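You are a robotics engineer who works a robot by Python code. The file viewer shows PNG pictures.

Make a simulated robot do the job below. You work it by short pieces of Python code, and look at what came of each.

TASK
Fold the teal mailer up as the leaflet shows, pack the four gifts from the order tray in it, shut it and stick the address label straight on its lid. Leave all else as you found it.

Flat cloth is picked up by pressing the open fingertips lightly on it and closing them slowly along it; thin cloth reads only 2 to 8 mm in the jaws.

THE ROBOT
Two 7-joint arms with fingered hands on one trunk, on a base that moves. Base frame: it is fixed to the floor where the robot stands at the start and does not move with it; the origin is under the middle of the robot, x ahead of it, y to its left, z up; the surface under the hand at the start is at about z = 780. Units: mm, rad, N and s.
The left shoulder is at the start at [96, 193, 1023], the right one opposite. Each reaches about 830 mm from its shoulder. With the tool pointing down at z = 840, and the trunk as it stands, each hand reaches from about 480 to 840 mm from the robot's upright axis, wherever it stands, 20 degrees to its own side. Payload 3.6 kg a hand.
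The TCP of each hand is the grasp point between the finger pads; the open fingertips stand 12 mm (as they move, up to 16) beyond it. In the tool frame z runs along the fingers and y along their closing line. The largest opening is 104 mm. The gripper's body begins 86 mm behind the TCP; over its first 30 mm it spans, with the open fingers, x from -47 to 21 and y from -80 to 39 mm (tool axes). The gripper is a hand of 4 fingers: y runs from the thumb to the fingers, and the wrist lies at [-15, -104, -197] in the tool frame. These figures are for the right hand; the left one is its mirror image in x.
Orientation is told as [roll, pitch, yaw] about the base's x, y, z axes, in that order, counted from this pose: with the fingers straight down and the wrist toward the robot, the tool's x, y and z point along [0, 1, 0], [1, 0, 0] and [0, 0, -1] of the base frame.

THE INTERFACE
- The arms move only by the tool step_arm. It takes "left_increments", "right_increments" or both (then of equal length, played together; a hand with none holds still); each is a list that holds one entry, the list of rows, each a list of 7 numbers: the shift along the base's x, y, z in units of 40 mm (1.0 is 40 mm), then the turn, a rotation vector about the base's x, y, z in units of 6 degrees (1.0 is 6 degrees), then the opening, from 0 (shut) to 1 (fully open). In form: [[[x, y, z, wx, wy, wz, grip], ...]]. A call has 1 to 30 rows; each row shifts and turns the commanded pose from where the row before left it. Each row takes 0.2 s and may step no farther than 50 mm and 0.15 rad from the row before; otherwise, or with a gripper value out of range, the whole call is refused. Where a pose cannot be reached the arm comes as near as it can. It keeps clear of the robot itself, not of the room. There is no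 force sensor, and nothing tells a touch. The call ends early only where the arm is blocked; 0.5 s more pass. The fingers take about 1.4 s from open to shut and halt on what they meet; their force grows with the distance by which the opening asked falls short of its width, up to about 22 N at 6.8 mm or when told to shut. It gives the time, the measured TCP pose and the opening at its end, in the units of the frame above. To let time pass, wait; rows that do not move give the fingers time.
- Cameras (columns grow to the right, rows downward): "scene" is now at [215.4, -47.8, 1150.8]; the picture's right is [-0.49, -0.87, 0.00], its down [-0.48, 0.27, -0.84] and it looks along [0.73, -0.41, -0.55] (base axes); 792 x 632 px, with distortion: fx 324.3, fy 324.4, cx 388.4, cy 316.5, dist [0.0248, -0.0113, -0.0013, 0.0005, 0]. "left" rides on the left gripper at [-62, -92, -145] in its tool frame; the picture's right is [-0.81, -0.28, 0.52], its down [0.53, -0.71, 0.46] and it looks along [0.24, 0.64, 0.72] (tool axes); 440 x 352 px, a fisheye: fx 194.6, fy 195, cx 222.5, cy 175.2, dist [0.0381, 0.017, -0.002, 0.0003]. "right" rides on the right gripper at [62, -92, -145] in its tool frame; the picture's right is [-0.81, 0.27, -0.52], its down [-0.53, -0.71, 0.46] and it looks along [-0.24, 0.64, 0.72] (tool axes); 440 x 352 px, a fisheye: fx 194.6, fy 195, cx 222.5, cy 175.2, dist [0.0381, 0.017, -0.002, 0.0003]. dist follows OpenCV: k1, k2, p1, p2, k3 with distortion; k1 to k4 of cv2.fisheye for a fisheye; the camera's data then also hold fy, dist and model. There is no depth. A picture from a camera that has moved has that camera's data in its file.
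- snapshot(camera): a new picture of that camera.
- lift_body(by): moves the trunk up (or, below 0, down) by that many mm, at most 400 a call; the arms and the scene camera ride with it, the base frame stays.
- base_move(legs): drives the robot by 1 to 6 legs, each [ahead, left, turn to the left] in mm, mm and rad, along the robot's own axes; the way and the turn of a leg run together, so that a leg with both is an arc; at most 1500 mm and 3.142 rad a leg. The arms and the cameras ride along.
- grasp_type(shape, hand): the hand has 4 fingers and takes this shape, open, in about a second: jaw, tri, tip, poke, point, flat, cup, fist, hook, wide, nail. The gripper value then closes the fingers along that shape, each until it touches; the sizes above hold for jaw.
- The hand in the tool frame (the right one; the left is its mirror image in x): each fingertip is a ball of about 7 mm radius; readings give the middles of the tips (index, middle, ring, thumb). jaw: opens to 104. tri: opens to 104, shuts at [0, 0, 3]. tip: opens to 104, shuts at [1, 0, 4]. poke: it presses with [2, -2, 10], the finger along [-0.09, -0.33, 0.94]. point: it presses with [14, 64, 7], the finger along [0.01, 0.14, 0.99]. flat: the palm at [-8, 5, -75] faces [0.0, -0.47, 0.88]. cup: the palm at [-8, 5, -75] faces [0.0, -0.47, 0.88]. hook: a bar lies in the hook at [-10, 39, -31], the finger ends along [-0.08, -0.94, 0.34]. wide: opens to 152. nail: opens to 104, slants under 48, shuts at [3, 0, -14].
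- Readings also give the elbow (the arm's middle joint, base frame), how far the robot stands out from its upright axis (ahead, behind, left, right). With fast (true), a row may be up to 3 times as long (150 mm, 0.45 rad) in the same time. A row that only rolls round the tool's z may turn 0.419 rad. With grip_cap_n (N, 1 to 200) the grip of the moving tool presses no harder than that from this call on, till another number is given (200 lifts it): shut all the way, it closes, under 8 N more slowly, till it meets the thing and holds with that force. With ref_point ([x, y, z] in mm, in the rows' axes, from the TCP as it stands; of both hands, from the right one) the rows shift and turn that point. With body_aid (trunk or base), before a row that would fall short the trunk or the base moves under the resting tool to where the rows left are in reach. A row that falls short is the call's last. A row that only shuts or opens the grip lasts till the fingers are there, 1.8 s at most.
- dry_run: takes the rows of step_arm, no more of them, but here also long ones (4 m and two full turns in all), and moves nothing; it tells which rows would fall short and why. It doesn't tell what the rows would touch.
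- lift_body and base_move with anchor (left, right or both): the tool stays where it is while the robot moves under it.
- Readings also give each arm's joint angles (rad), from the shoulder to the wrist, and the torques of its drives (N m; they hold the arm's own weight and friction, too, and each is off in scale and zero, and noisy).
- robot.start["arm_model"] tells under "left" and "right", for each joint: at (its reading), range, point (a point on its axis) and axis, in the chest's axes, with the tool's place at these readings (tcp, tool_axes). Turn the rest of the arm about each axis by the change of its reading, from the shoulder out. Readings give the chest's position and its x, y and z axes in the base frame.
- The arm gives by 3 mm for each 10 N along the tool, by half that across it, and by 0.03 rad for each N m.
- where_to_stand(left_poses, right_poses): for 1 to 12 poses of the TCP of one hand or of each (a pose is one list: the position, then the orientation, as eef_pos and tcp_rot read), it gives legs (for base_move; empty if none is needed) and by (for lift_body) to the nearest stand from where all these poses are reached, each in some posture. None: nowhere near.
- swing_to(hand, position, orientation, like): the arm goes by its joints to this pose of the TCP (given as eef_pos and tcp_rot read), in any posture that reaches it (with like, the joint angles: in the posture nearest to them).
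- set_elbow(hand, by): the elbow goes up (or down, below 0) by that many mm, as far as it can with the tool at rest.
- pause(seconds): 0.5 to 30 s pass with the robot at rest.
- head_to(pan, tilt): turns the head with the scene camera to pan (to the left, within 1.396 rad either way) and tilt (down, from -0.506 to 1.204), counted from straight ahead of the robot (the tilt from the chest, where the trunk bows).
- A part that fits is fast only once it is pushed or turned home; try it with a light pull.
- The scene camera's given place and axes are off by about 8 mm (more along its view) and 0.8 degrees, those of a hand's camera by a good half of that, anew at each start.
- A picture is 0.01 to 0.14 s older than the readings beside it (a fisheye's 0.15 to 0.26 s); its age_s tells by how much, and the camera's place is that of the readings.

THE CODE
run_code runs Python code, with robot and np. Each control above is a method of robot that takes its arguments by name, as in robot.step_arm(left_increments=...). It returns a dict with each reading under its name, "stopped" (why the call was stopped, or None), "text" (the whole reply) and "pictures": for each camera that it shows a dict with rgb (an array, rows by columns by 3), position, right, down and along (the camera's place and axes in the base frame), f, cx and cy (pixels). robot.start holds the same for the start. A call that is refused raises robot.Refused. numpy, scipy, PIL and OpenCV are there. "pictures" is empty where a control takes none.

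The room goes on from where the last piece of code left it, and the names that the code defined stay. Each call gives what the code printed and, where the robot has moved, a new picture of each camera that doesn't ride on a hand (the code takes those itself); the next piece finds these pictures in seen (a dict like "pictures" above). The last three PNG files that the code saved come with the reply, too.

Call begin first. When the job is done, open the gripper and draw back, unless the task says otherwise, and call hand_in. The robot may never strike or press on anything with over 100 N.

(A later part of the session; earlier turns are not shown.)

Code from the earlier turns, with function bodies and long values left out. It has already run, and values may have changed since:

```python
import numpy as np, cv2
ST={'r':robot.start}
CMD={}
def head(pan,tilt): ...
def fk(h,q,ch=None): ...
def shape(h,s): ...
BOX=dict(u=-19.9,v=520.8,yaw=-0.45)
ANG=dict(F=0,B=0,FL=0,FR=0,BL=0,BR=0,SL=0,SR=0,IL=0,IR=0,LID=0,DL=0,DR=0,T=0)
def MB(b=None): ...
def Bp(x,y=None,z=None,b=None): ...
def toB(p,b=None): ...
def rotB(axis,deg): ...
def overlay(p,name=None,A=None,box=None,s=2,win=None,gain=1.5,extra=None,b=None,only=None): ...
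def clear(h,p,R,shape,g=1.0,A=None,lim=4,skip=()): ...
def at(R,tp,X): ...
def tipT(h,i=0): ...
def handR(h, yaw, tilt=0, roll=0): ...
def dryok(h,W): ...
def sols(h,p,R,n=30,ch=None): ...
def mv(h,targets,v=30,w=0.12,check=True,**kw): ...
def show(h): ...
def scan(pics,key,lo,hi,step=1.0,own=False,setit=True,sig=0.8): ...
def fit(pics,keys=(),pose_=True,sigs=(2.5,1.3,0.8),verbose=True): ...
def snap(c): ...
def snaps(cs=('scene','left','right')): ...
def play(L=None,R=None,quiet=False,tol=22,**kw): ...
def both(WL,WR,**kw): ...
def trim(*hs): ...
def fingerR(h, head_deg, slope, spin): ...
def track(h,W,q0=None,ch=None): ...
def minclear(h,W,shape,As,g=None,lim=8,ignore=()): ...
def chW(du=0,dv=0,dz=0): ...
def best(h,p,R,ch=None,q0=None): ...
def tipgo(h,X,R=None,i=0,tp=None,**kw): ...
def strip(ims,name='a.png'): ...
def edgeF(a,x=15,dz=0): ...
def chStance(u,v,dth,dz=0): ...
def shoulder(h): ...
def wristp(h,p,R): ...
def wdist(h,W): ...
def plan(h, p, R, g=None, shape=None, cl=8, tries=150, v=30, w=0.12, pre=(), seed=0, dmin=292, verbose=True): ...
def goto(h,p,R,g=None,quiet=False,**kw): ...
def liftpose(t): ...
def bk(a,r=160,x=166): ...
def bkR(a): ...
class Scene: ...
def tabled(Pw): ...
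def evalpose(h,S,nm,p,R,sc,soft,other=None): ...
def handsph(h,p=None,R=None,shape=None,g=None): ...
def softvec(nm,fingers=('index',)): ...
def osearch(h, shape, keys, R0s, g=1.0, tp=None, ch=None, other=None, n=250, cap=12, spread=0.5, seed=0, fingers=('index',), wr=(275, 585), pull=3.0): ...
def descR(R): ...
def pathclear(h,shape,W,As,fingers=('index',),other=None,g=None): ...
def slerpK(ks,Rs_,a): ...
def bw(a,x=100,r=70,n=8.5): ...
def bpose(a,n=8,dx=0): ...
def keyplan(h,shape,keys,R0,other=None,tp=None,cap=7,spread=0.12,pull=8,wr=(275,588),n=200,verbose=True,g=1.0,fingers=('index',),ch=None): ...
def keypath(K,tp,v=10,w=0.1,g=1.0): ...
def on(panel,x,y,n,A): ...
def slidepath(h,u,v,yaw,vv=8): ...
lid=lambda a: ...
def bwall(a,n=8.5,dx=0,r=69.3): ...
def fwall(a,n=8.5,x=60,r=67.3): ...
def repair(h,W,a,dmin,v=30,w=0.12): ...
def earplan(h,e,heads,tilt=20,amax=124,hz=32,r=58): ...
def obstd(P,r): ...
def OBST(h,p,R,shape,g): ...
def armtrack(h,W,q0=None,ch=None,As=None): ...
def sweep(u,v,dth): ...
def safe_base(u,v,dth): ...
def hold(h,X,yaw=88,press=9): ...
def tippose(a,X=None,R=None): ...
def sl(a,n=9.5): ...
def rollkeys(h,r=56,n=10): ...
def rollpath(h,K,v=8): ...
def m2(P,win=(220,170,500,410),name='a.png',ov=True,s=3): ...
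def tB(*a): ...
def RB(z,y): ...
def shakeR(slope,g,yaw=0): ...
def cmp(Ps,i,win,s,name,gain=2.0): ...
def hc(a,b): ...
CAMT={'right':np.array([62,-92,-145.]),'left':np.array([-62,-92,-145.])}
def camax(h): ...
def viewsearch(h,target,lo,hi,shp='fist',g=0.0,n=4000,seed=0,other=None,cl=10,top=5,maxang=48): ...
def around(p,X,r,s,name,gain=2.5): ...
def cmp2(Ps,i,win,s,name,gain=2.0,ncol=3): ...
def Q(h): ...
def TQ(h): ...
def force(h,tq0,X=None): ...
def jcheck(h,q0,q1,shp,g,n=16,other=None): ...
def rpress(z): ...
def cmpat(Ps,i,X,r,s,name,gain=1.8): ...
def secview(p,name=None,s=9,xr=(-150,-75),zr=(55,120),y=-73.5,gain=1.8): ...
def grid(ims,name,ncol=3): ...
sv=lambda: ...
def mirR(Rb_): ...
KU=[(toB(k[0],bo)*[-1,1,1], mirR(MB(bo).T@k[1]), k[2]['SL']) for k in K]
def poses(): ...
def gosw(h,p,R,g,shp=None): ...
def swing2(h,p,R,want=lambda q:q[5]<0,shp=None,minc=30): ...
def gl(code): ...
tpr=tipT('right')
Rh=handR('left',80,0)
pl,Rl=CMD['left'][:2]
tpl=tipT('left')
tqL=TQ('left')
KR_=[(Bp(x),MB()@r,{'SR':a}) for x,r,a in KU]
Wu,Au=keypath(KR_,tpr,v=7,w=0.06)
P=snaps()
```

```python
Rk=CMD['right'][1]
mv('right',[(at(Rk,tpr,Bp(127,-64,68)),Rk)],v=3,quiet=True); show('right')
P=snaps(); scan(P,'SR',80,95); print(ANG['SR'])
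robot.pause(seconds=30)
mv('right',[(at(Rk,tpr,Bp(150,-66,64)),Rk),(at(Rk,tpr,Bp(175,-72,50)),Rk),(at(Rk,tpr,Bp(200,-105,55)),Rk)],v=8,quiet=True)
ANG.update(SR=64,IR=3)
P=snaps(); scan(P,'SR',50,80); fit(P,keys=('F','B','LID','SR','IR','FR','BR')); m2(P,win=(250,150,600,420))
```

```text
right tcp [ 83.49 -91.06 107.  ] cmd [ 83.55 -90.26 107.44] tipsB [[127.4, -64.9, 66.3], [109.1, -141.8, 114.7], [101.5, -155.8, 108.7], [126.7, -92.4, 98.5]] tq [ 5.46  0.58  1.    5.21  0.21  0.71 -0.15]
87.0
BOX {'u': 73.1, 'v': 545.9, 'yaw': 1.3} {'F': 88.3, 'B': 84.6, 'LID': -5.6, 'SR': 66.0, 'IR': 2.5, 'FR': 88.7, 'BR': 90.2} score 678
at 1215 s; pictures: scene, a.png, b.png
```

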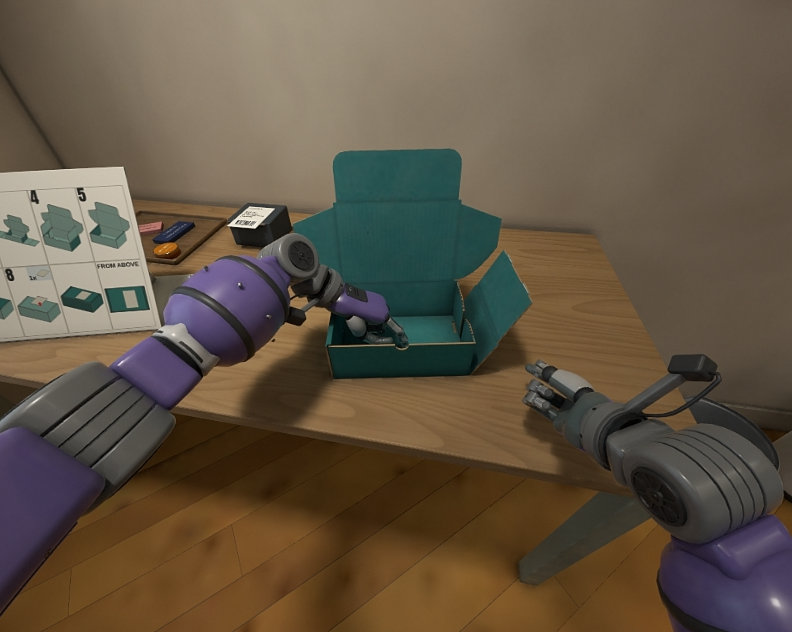

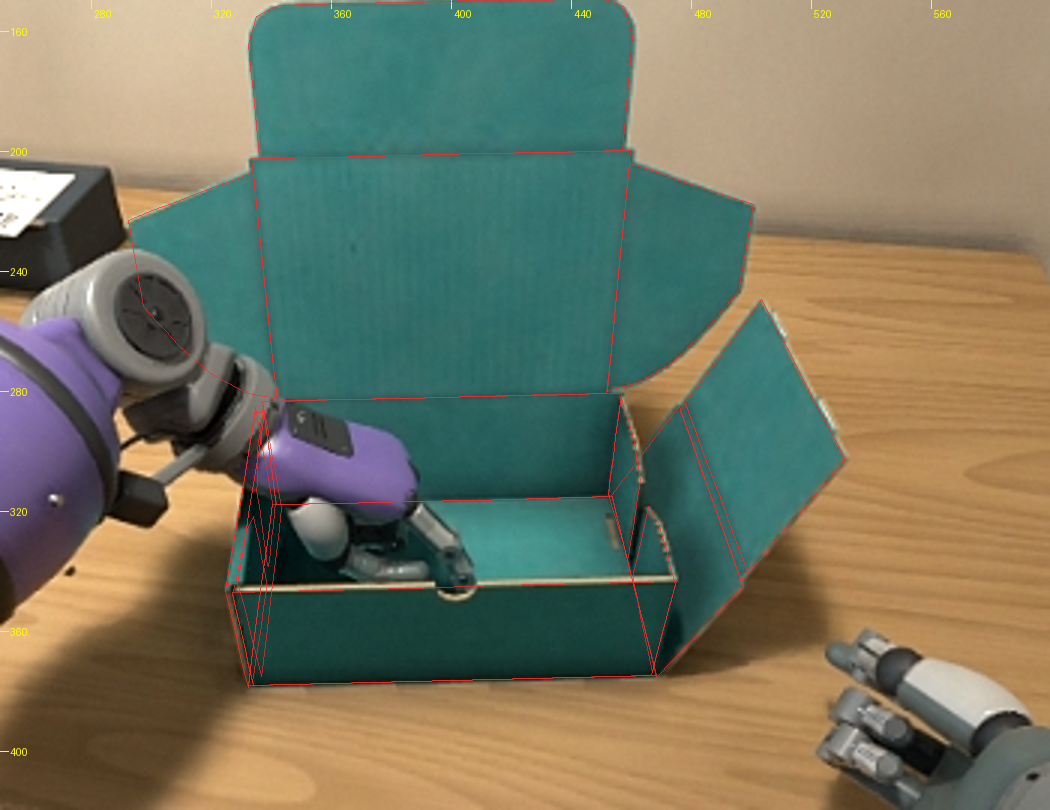

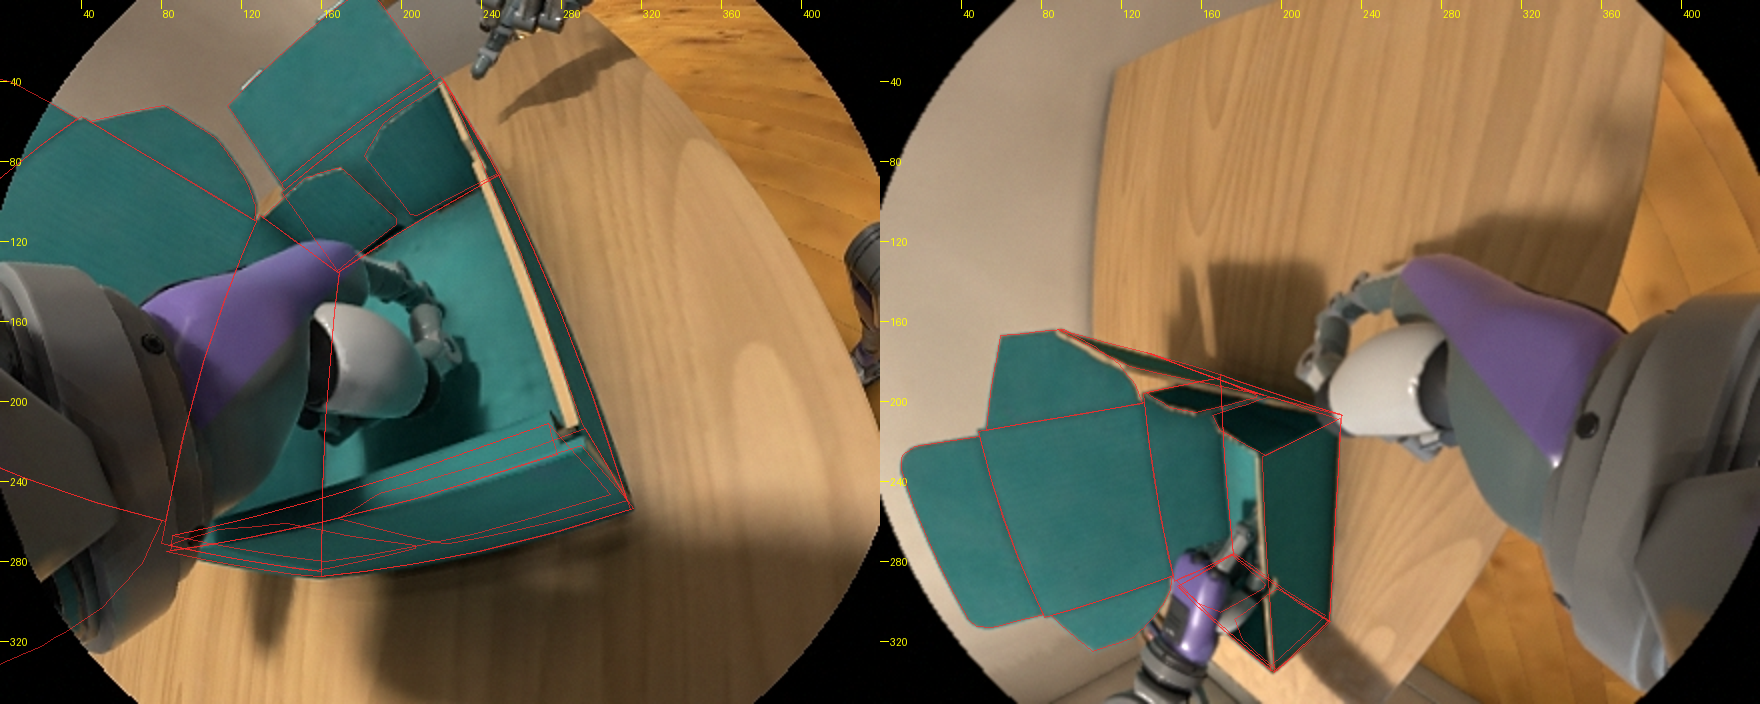

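```python
A=dict(ANG)
keys_=[on('DR',163,268,22,A)+(fingerR('right',60,15,80),),
       on('DR',163,268,9,{**A,'B':91,'LID':-1,'DR':8})+(fingerR('right',60,15,80),)]
KD=keyplan('right','point',keys_,None,other=handsph('left'),tp=tpr,cap=10,wr=(290,580),spread=0.25)
for k in KD: print(np.round(toB(k[0])),best('right',at(k[1],tpr,k[0]),k[1]))
print(np.round(Q('right'),2))
```

```text
[162. 128. 186.] z[-0.82  0.23 -0.52] y[0.2  0.97 0.11] (7.3, 'thumb_tip', 'DR') [491]
[164.  76. 192.] z[-0.96  0.06 -0.26] y[0.04 1.   0.07] (10.0, 'index1', 'DR') [499]
[162. 128. 186.] ((np.float64(0.0), array([ 1.28,  0.79, -0.6 ,  1.43,  1.44, -0.61,  0.64]), array([460.71, 197.31, 204.21])), 1.08)
[164.  76. 192.] ((np.float64(0.0), array([ 1.09,  0.79, -0.39,  1.39,  2.02, -0.75,  0.2 ]), array([464.48, 168.15, 178.69])), 0.84)
[ 0.31  0.37  0.01  2.4   0.3  -1.19  2.41]
at 1215 s; pictures: none, as the robot has not moved
```

```python
Rd=KD[1][1]
pts_=[(225,122,190),(163,122,190),(163,110,190),(164,78,192)]
As_=[A,A,A,{**A,'B':91,'LID':-1,'DR':8}]
for x,a in zip(pts_,As_): print(clear('right',at(Rd,tpr,Bp(*x)),Rd,'point',1.0,A=a,lim=16))
try: goto('right',at(Rd,tpr,Bp(250,100,215)),Rd,1.0)
except RuntimeError as e:
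    print(str(e)[:200]); 
    mv('right',[(at(Rk,tpr,Bp(270,-60,130)),Rk)],quiet=True)
    swing2('right',at(Rd,tpr,Bp(280,60,250)),Rd)
print(np.round(Q('right'),2)); show('right')
```

```text
{}
{'IR': ('middle1', 8.8), 'DR': ('index1', 3.7)}
{'IR': ('middle1', 8.2), 'DR': ('index2', -6.4)}
{'IR': ('middle1', 10.4), 'DR': ('index1', 3.6)}
right p [ 525.1 -770.7  979.2] err [-0.86 -1.53  2.06] rerr [ 0.23 -0.13  0.36] w 96.1
[ 1.25  0.72 -0.19  1.03  1.97 -1.1   0.08]
right tcp [252.69  37.7  199.2 ] cmd [252.69  37.7  199.2 ] tipsB [[251.0, 98.9, 216.9], [309.2, 29.0, 203.9], [318.2, 25.8, 189.7], [274.6, 65.8, 225.2]] tq [11.45  9.91  6.74  4.39  0.88  0.26 -0.1 ]
at 1218 s; pictures: scene
```

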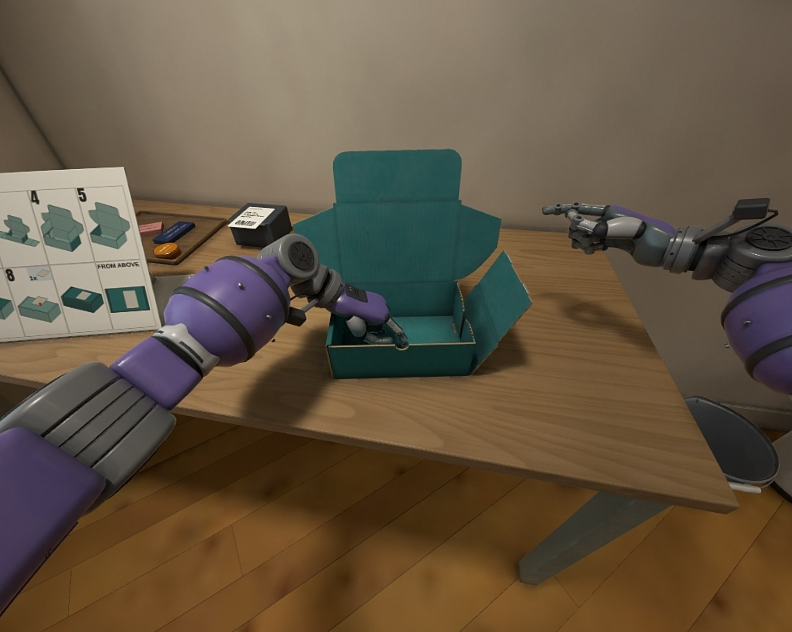

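```python
pts_=[(225,128,193),(168,128,193)]
for x in pts_: print(clear('right',at(Rd,tpr,Bp(*x)),Rd,'point',1.0,A=A,lim=16))
mv('right',[(at(Rd,tpr,Bp(*x)),Rd) for x in pts_],v=14,quiet=True); show('right')
mv('right',[(at(Rd,tpr,Bp(167,80,195)),Rd)],v=6,quiet=True); show('right')
P1=snaps(); ANG.update(B=90,LID=-1,DR=6); fit(P1,keys=('B','LID','DR'),pose_=False); overlay(P1[0],'c.png',win=(250,130,600,420),s=3)
robot.pause(seconds=3)
mv('right',[(at(Rd,tpr,Bp(168,120,193)),Rd),(at(Rd,tpr,Bp(235,122,205)),Rd)],v=9,quiet=True)
ANG.update(B=88,LID=-5,DR=0)
P=snaps(); fit(P,keys=('F','B','LID','DR','SR','IR')); m2(P,win=(250,150,600,420))
```

```text
{}
{'IR': ('middle1', 14.7), 'DR': ('thumb_tip', 8.3)}
right tcp [166.87  66.25 173.8 ] cmd [169.02  66.25 175.14] tipsB [[165.2, 127.6, 191.0], [223.3, 57.4, 179.0], [232.4, 54.1, 164.9], [188.6, 94.5, 199.7]] tq [12.46  8.11  6.71  4.64  0.76  0.23 -0.15]
right tcp [167.11  19.86 175.7 ] cmd [168.02  18.25 177.14] tipsB [[166.8, 85.2, 193.7], [223.5, 10.9, 180.9], [232.6, 7.6, 166.8], [188.9, 48.1, 201.6]] tq [10.73  9.1   7.    4.28  0.87 -0.19 -0.18]
BOX {'u': 73.1, 'v': 545.9, 'yaw': 1.3} {'B': 90.0, 'LID': 3.4, 'DR': 2.6} score 627
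BOX {'u': 73.7, 'v': 545.2, 'yaw': 1.1} {'F': 90.4, 'B': 95.1, 'LID': -10.8, 'DR': -2.8, 'SR': 66.0, 'IR': 1.7} score 558
at 1228 s; pictures: scene, c.png, a.png, b.png
```

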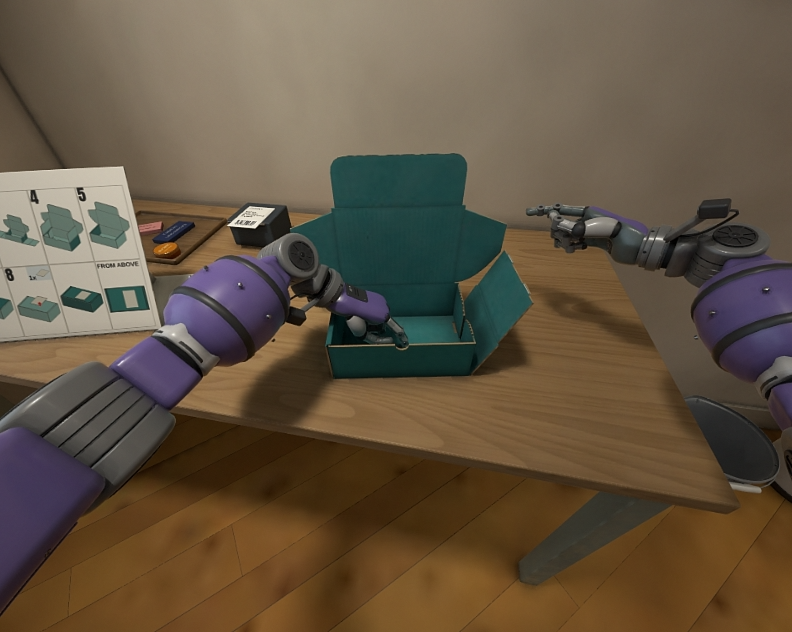

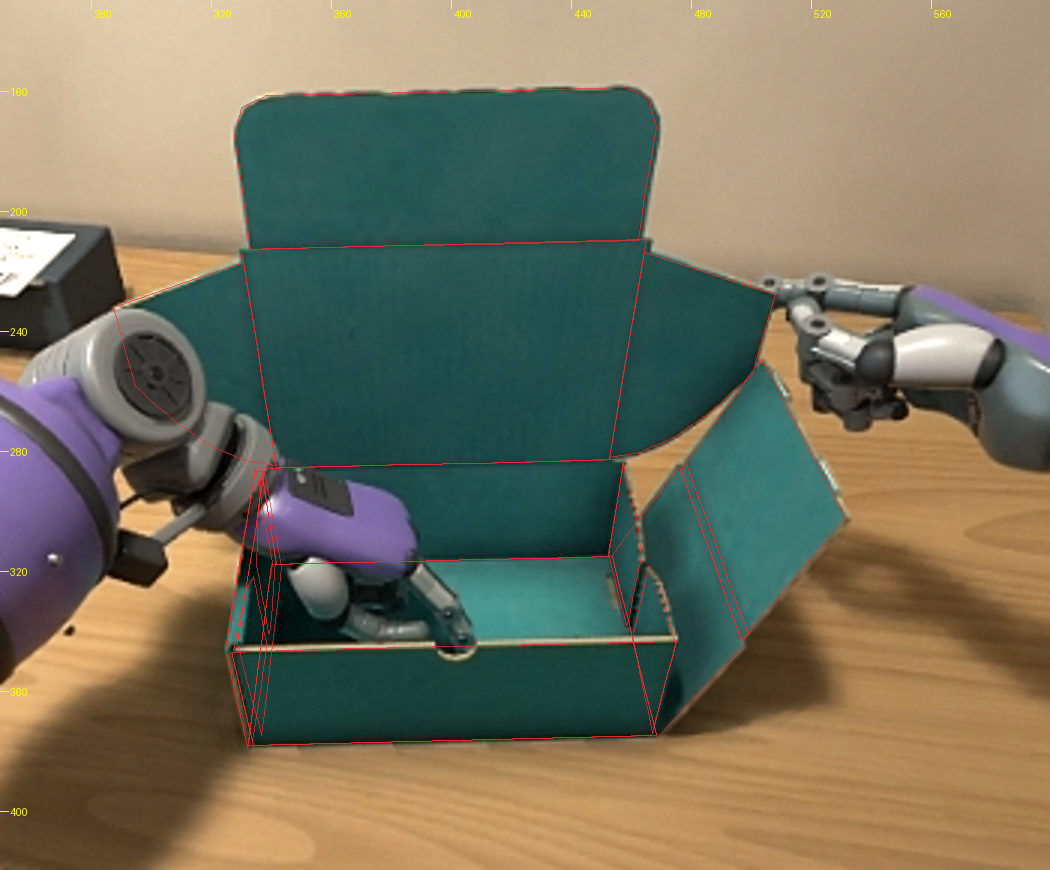

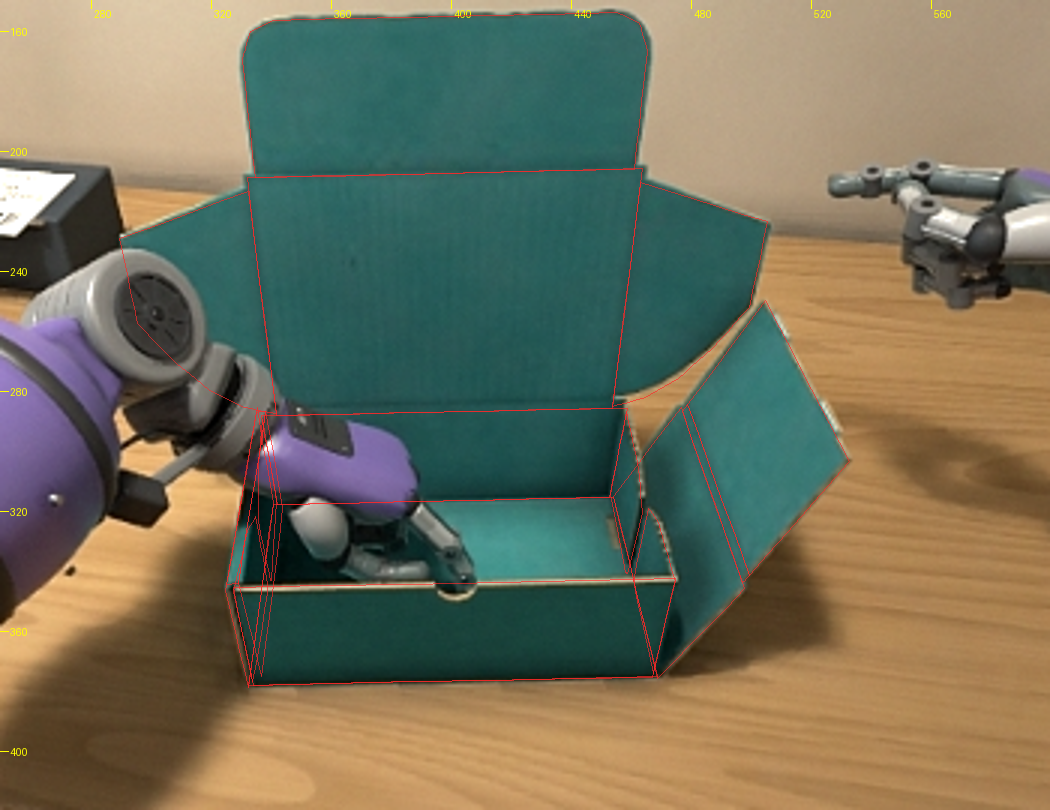

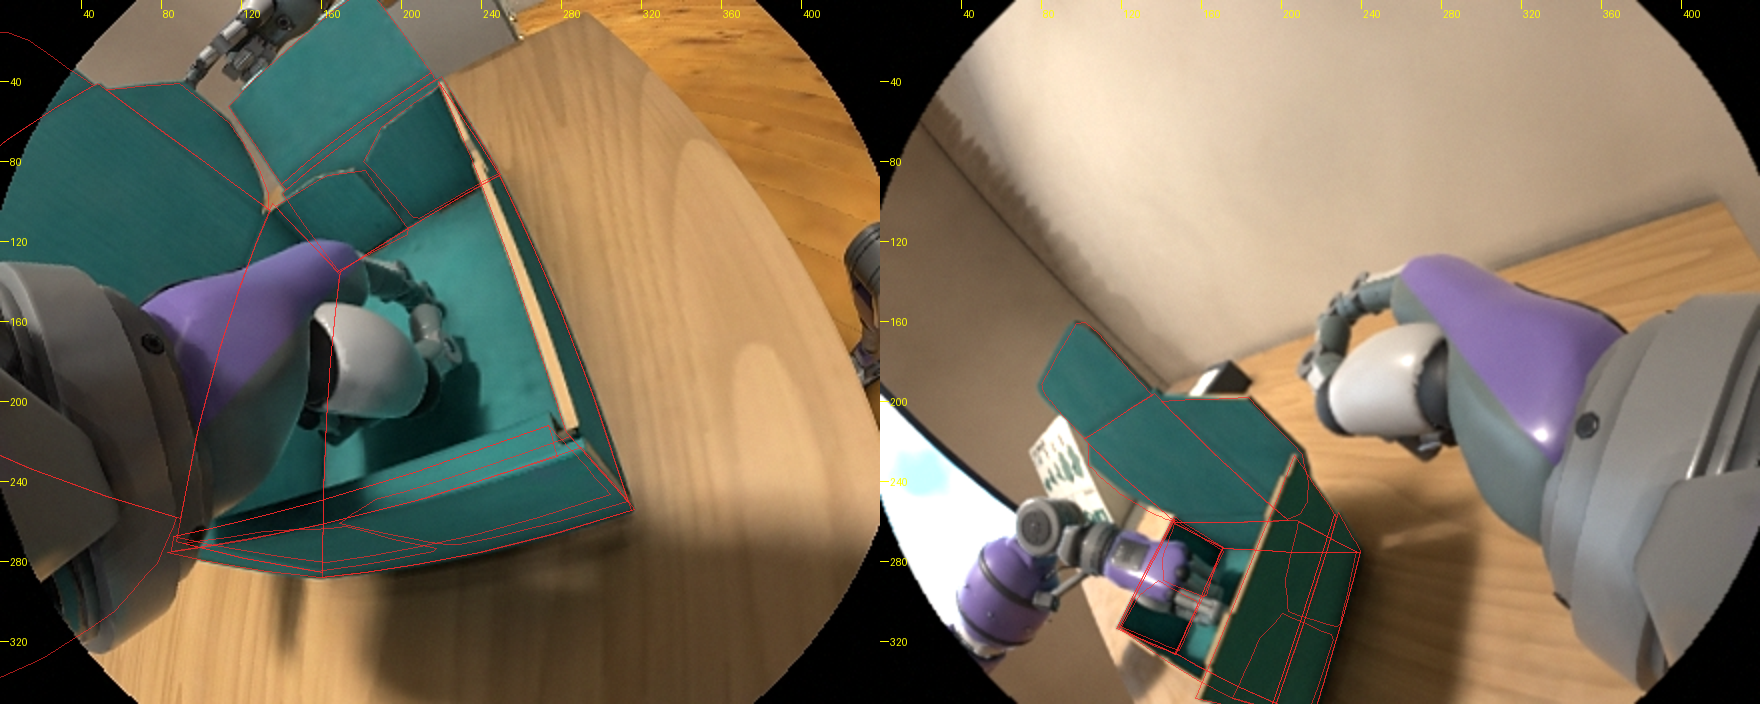

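```python
ANG.update(B=89.5,LID=-3,DR=0); scan(P,'LID',-8,3); print(ANG['LID'])
mv('right',[(at(Rd,tpr,Bp(300,60,240)),Rd)],quiet=True)
shape('right','jaw')
KRr=rollkeys('right'); Wr,As=rollpath('right',KRr)
p0=Bp(toB(KRr[0][0])+np.array([22,0,0]))
try: goto('right',p0,KRr[0][1],1.0)
except RuntimeError as e:
    print(str(e)[:200]); swing2('right',p0+[0,0,70],KRr[0][1]); goto('right',p0,KRr[0][1],1.0)
print(armtrack('right',Wr,As=As)); show('right')
print(min(hc(handsph('left'),handsph('right',w[0],w[1],'jaw',w[2])) for w in Wr))
P=snaps(); m2(P,win=(250,150,600,420))
```

```text
-2.0
right p [ 473.4 -778.1  897.9] err [ 1.2   0.97 -2.13] rerr [ 0.13 -0.37 -0.39] w 96.9
{'err': 0.0, 'margin': 0.25, 'q6': 1.76, 'forearm': (35, 30, 'DR'), 'leaflet': 577, 'q': array([ 1.63,  0.52, -1.02,  0.97,  1.69, -1.35, -1.26])}
right tcp [269.14 -10.   117.9 ] cmd [269.14 -10.   117.9 ] tipsB [[211.3, -15.6, 127.0], [210.8, 1.6, 126.7], [210.8, 18.6, 130.7], [327.7, -10.0, 103.5]] tq [13.82  4.52  4.38  3.93  0.8  -0.12 -0.03]
42.36795904075783
at 1236 s; pictures: scene, a.png, b.png
```

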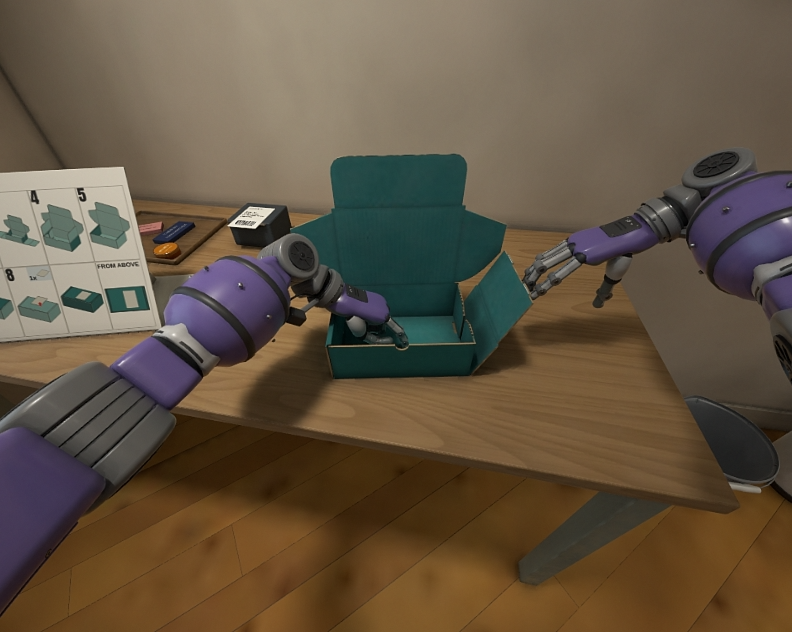

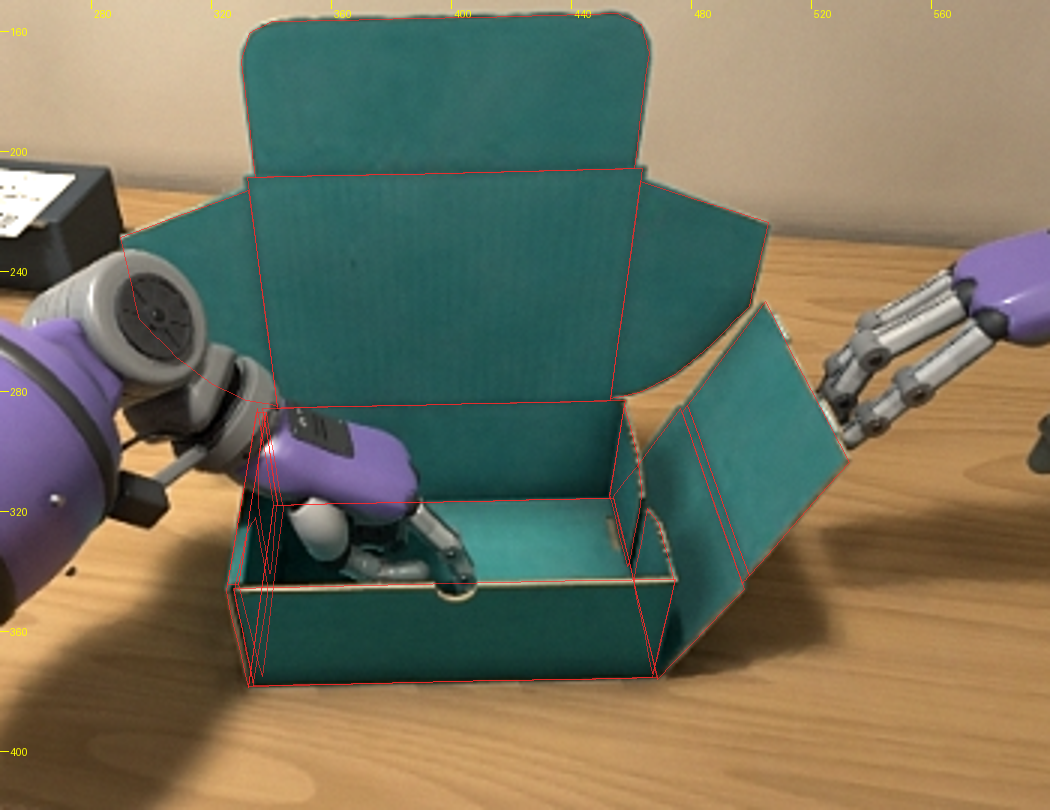

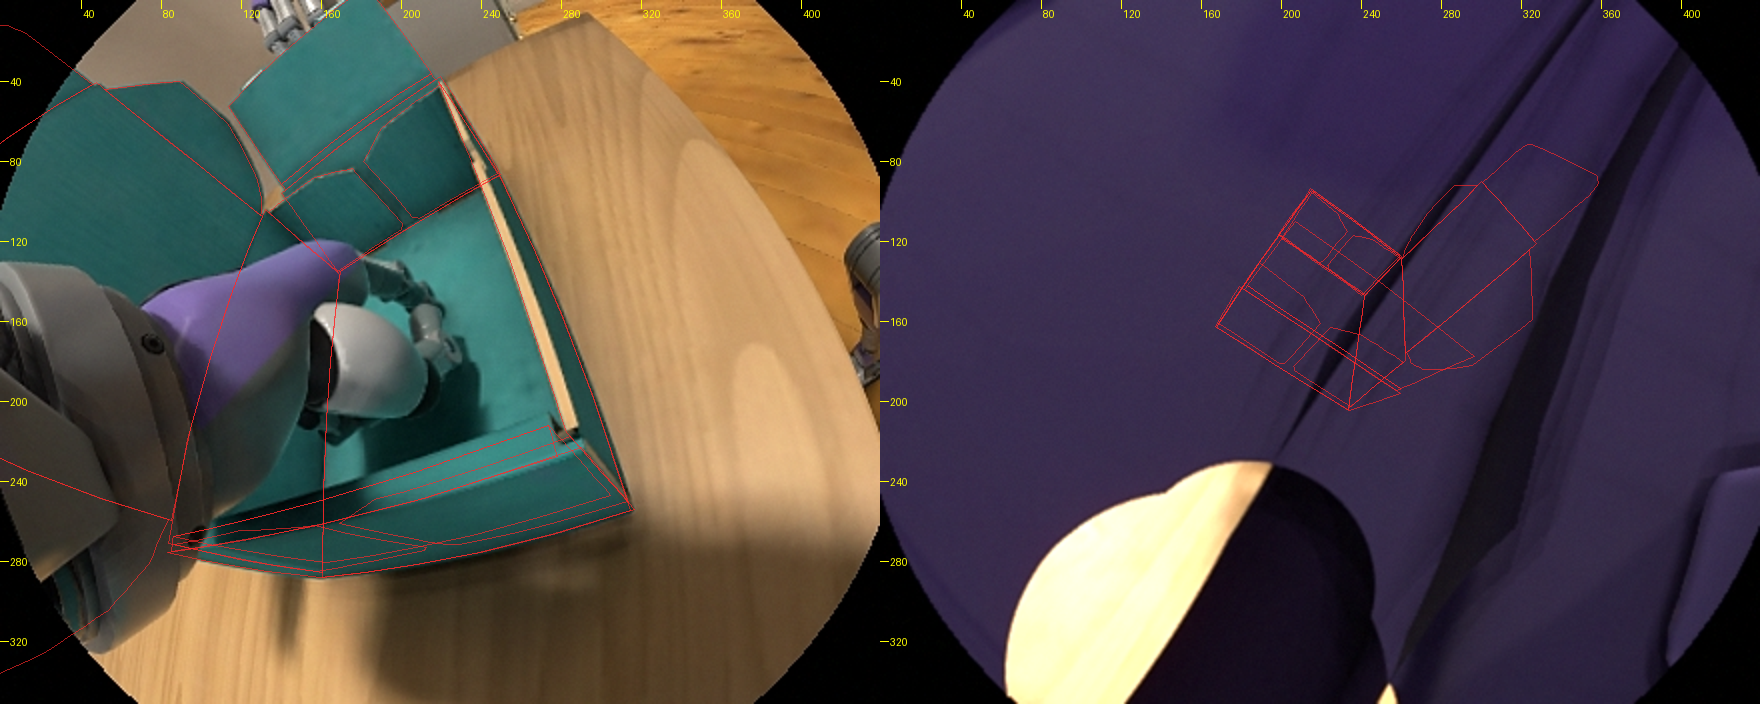

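```python
print(np.round(Q('right'),2), ST['r']['right_elbow'])
def camgap(h,q):
    p,R,Pj=fk(h,q)[:3]; c=p+R@CAMT[h]; a,b=Pj[5],Pj[3]
    return round(min(np.linalg.norm(c-(a+(b-a)*t))-rr for t,rr in [(0.25,55),(0.32,64),(0.4,70),(0.55,66)]))
print(camgap('right',Q('right')))
for s in sols('right',p0,KRr[0][1],n=40)[:10]: print(np.round(s[0],2),round(s[1],2),camgap('right',s[0]),np.round(s[2]))
```

```text
[ 1.72  0.59 -0.51  0.55  1.55 -1.81 -1.64] [202.3, -785.8, 1063.7]
-16
[ 1.89  0.68 -1.24  0.51 -0.98  1.66  1.44] 0.35 -8 [421. 276. 311.]
[ 1.87  0.68 -1.17  0.52  2.11 -1.67 -1.7 ] 0.34 -8 [420. 276. 309.]
[ 1.8   0.64 -0.88  0.51 -1.28  1.73  1.47] 0.28 -12 [415. 277. 298.]
[ 1.76  0.61 -0.65  0.52  1.66 -1.79 -1.66] 0.22 -14 [409. 279. 289.]
[2.17 0.28 2.36 0.51 1.5  1.79 0.93] 0.21 9 [349. 312. 357.]
[ 1.71  0.51 -0.2   0.52  1.24 -1.9  -1.67] 0.11 -18 [393. 284. 278.]
[-0.98  2.5   0.82  0.51 -0.07  1.54  1.23] 0.06 5 [413. 285. 353.]
[-1.09  2.45  1.32  0.51 -0.5   1.57  1.34] 0.06 0 [421. 279. 335.]
at 1236 s; pictures: none, as the robot has not moved
```

```python
mv('right',[(Bp(290,-60,170),handR('right',60,10),1.0)],quiet=True); print(np.round(Q('right'),2),camgap('right',Q('right')))
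Lp=[(at(Rh,tpl,Bp(10,-8,5)),Rh)]
for st in [(110,50,0.1),(140,60,0.15),(100,80,0.2),(160,40,0.05),(130,80,0.05)]:
    ch=chStance(*st); out=[]
    for p,R in [(p0,KRr[0][1])]+[k[:2] for k in KRr[::4]]+[(Bp(113,-16,15),rotB([1,0,0],-13)@handR('right',90,12))]:
        b=best('right',p,R,ch); q=b[0][1]
        pp,RR,Pj=fk('right',q,ch)[:3]; c=pp+RR@CAMT['right']
        gap=round(min(np.linalg.norm(c-(Pj[5]+(Pj[3]-Pj[5])*t))-rr for t,rr in [(0.25,55),(0.32,64),(0.4,70),(0.55,66)]))
        out.append((b[1],gap))
    print(st,out,best('left',*Lp[0],ch)[1])
```

```text
[ 1.27  0.98 -0.3   1.47  1.67 -1.46 -0.82] 4
(110, 50, 0.1) [(0.67, 6), (0.7, 9), (0.7, 21), (0.73, 28), (0.83, 19)] 0.89
(140, 60, 0.15) [(0.7, 11), (0.75, 14), (0.61, 29), (0.66, 34), (0.92, 27)] 0.9
(100, 80, 0.2) [(0.48, 18), (0.53, 20), (0.5, 30), (0.52, 36), (0.81, 26)] 0.85
(160, 40, 0.05) [(0.73, 8), (0.76, 11), (0.79, 29), (0.85, 35), (0.84, 21)] 0.91
(130, 80, 0.05) [(0.72, 7), (0.74, 10), (0.6, 27), (0.65, 33), (0.89, 26)] 0.71
at 1240 s; pictures: scene
```

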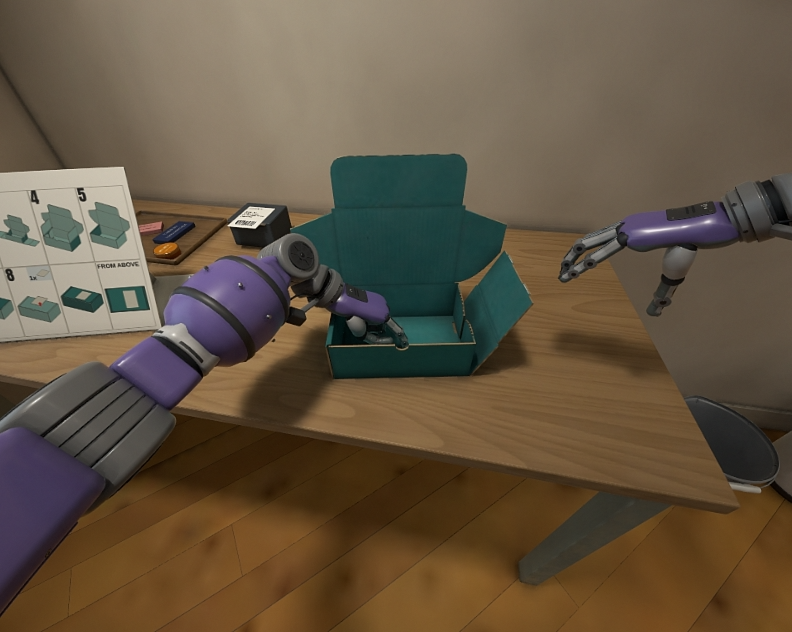

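```python
mv('left',[(at(Rh,tpl,Bp(10,-10,14)),Rh)],v=5,quiet=True)
mv('left',[(at(Rh,tpl,Bp(5,-15,135)),Rh)],v=20,quiet=True)
goto('left',at(Rh,tpl,Bp(20,-190,150)),Rh,1.0)
goto('right',Bp(300,-190,180),handR('right',60,10),1.0)
safe_base(115,75,0.22)
head(-0.15,0.9)
P=snaps(); fit(P,keys=()); fit(P,keys=('F','LID','SR','IR')); show('left'); show('right')
m2(P,win=(220,130,600,440),s=2)
```

```text
left p [ 359.7 -433.4  930.1] err [0.7  1.67 1.  ] rerr [-0.18 -0.28 -0.  ] w 96.0
right p [ 291.3 -773.3  960.7] err [0.47 0.52 0.7 ] rerr [0.05 0.11 0.08] w 96.9
sweep {'left': (58, 279), 'right': (32, 603)}
base None [67.0, -456.5, 0.004]
BOX {'u': 73.7, 'v': 545.8, 'yaw': 1.3} {} score 670
BOX {'u': 73.7, 'v': 545.8, 'yaw': 1.2} {'F': 88.5, 'LID': -2.0, 'SR': 66.0, 'IR': 2.7} score 678
left tcp [-73.33 -50.94 148.6 ] cmd [-73.01 -50.98 148.6 ] tipsB [[-10.1, -44.0, 149.3], [-83.4, -43.8, 206.4], [-90.8, -31.0, 211.4], [-38.0, -56.7, 175.5]] tq [13.47  2.68  6.11  1.63  0.26  0.69  0.02]
right tcp [267.38   5.43 180.5 ] cmd [267.73   5.19 180.6 ] tipsB [[210.8, 20.1, 187.2], [216.2, 36.5, 186.7], [221.9, 52.5, 190.5], [322.9, -14.9, 168.6]] tq [ 5.26 16.5   9.24  1.13  0.55  0.39 -0.06]
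at 1252 s; pictures: scene, a.png, b.png
```

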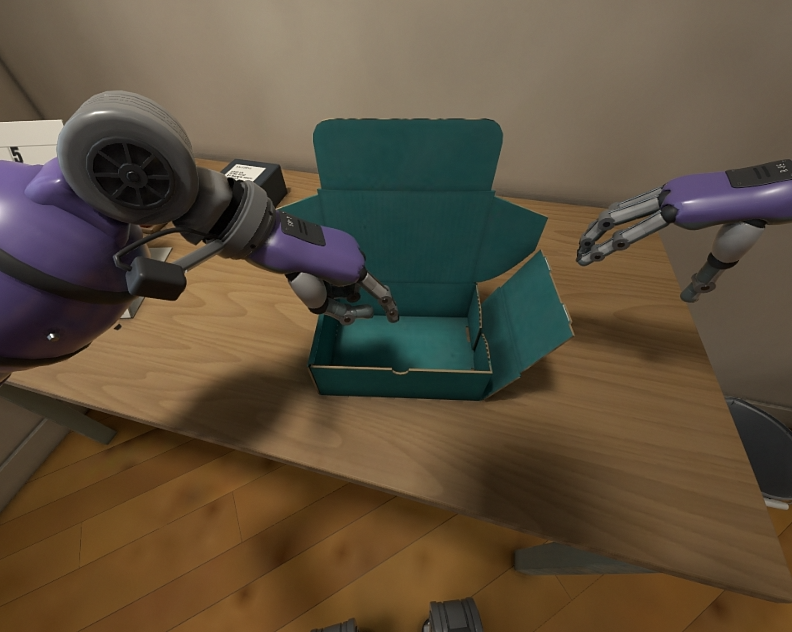

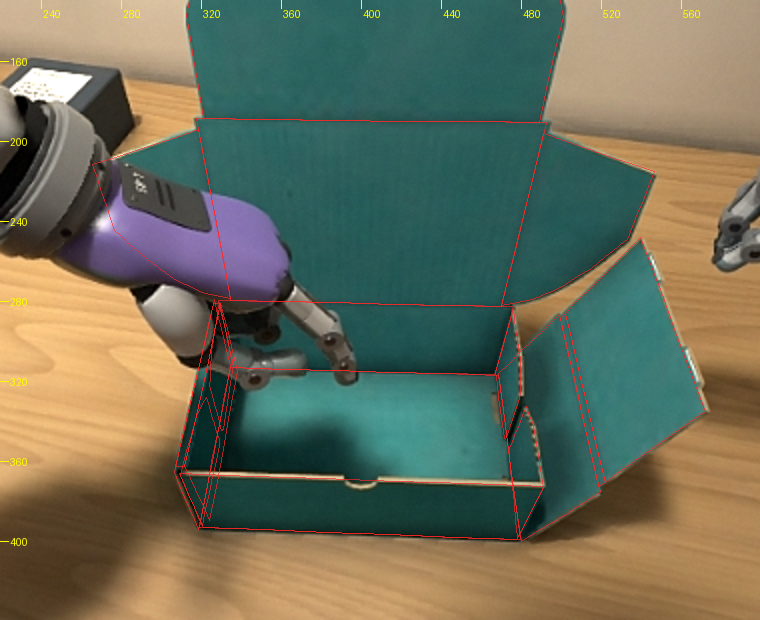

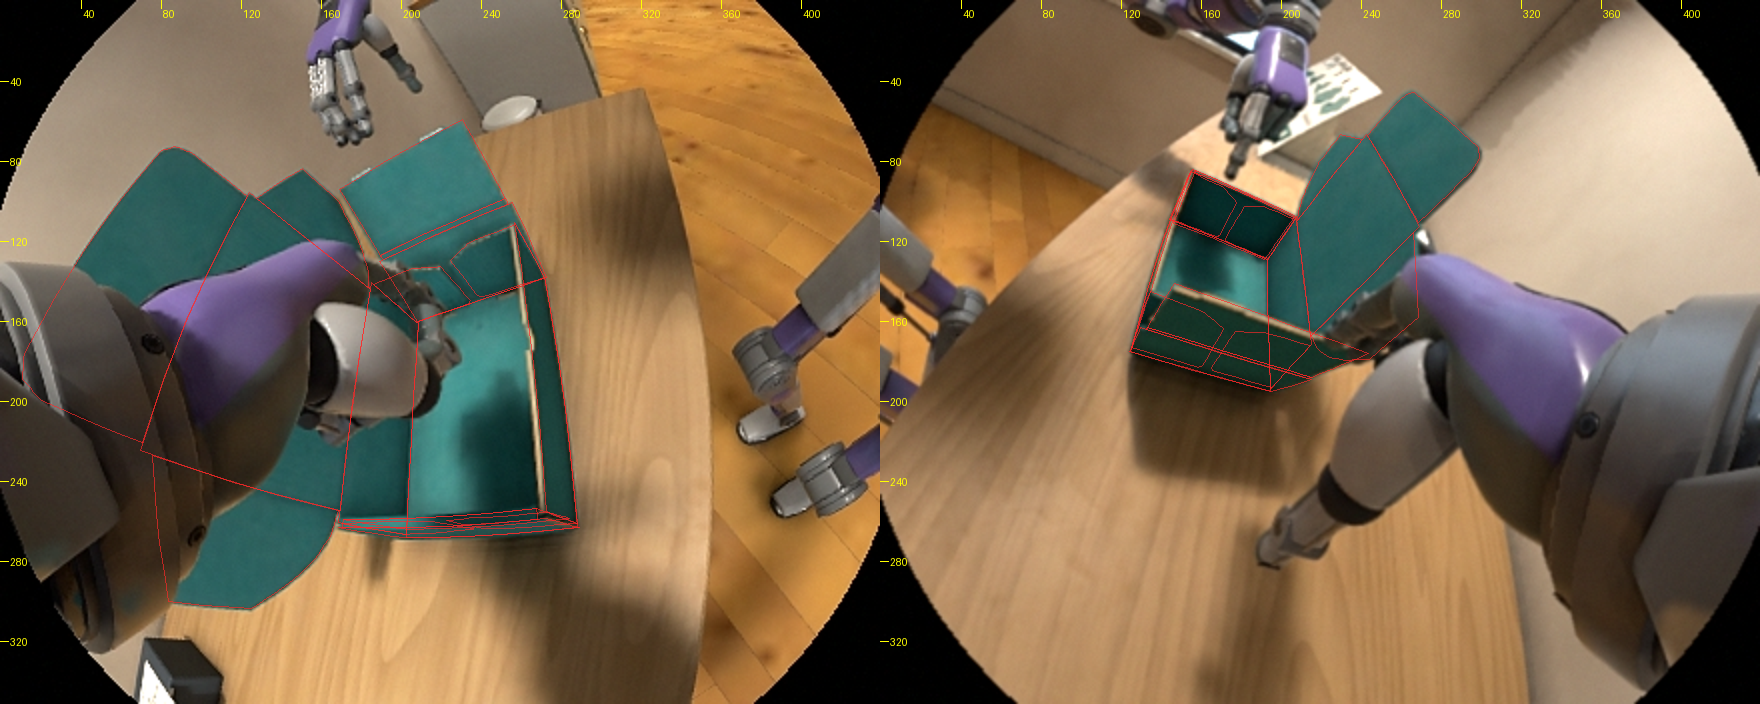

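```python
Rh=handR('left',80,0)
mv('left',[(at(Rh,tpl,Bp(5,-12,125)),Rh),(at(Rh,tpl,Bp(5,-10,35)),Rh)],v=20,quiet=True); trim('left')
mv('left',[(at(Rh,tpl,Bp(5,-10,12)),Rh)],v=8,quiet=True); tqL=TQ('left')
mv('left',[(at(Rh,tpl,Bp(5,-10,-2)),Rh)],v=3.5,quiet=True); show('left'); print(force('left',tqL))
KRr=rollkeys('right'); Wr,As=rollpath('right',KRr)
p0=Bp(toB(KRr[0][0])+np.array([20,0,0]))
goto('right',p0+[0,0,0],KRr[0][1],1.0); print(np.round(Q('right'),2),camgap('right',Q('right')))
print(armtrack('right',Wr,As=As))
idx=[i for i,a in enumerate(As) if a['IR']<=70.01][-1]
mv('right',[(KRr[0][0],KRr[0][1],1.0)],v=9,quiet=True)
print(dryok('right',Wr[:idx+1])[:100])
play(R=Wr[:idx+1]); show('right'); show('left')
ANG.update(As[idx])
P=snaps(); m2(P,win=(280,170,600,420),s=3)
```

```text
left tcp [-61.9   -6.54   5.2 ] cmd [-60.53  -8.05  -2.9 ] tipsB [[3.7, -9.6, 8.2], [-72.6, 1.7, 62.7], [-78.0, 15.6, 67.7], [-28.8, -18.1, 33.2]] tq [ 8.38  1.49  1.41  0.94 -0.58 -0.18 -0.16]
[  5.1   2.  -15.6]
right p [ 473.3 -775.7  900.4] err [-0.09  1.59  0.37] rerr [ 0.18 -0.43 -0.11] w 96.9
[ 0.52  1.15  0.18  1.78  1.98 -1.48 -1.18] -9
{'err': 0.0, 'margin': 0.5, 'q6': 1.42, 'forearm': (35, 30, 'DR'), 'leaflet': 577, 'q': array([ 1.2 ,  1.06, -0.87,  1.95,  1.58, -1.09, -0.74])}
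every row is in reach
right p [ 499.2 -639.4  897.7] err [-1.25 -1.03  1.12] rerr [ 0.04  0.11 -0.19] w 97.7
right tcp [128.05 -12.03 117.7 ] cmd [126.8  -11.   116.58] tipsB [[70.6, -17.5, 120.3], [68.7, -0.6, 120.6], [68.6, 16.5, 123.9], [187.8, -11.9, 109.7]] tq [ 7.37  9.31  7.84  2.3   0.52  0.45 -0.08]
left tcp [-59.1   -6.81   4.4 ] cmd [-60.53  -8.05  -2.9 ] tipsB [[4.7, -9.2, 6.4], [-70.0, 1.4, 61.9], [-75.4, 15.2, 66.8], [-26.1, -18.3, 32.4]] tq [ 8.4   3.89  1.15  0.1  -1.24 -0.97 -0.24]
at 1266 s; pictures: scene, a.png, b.png
```

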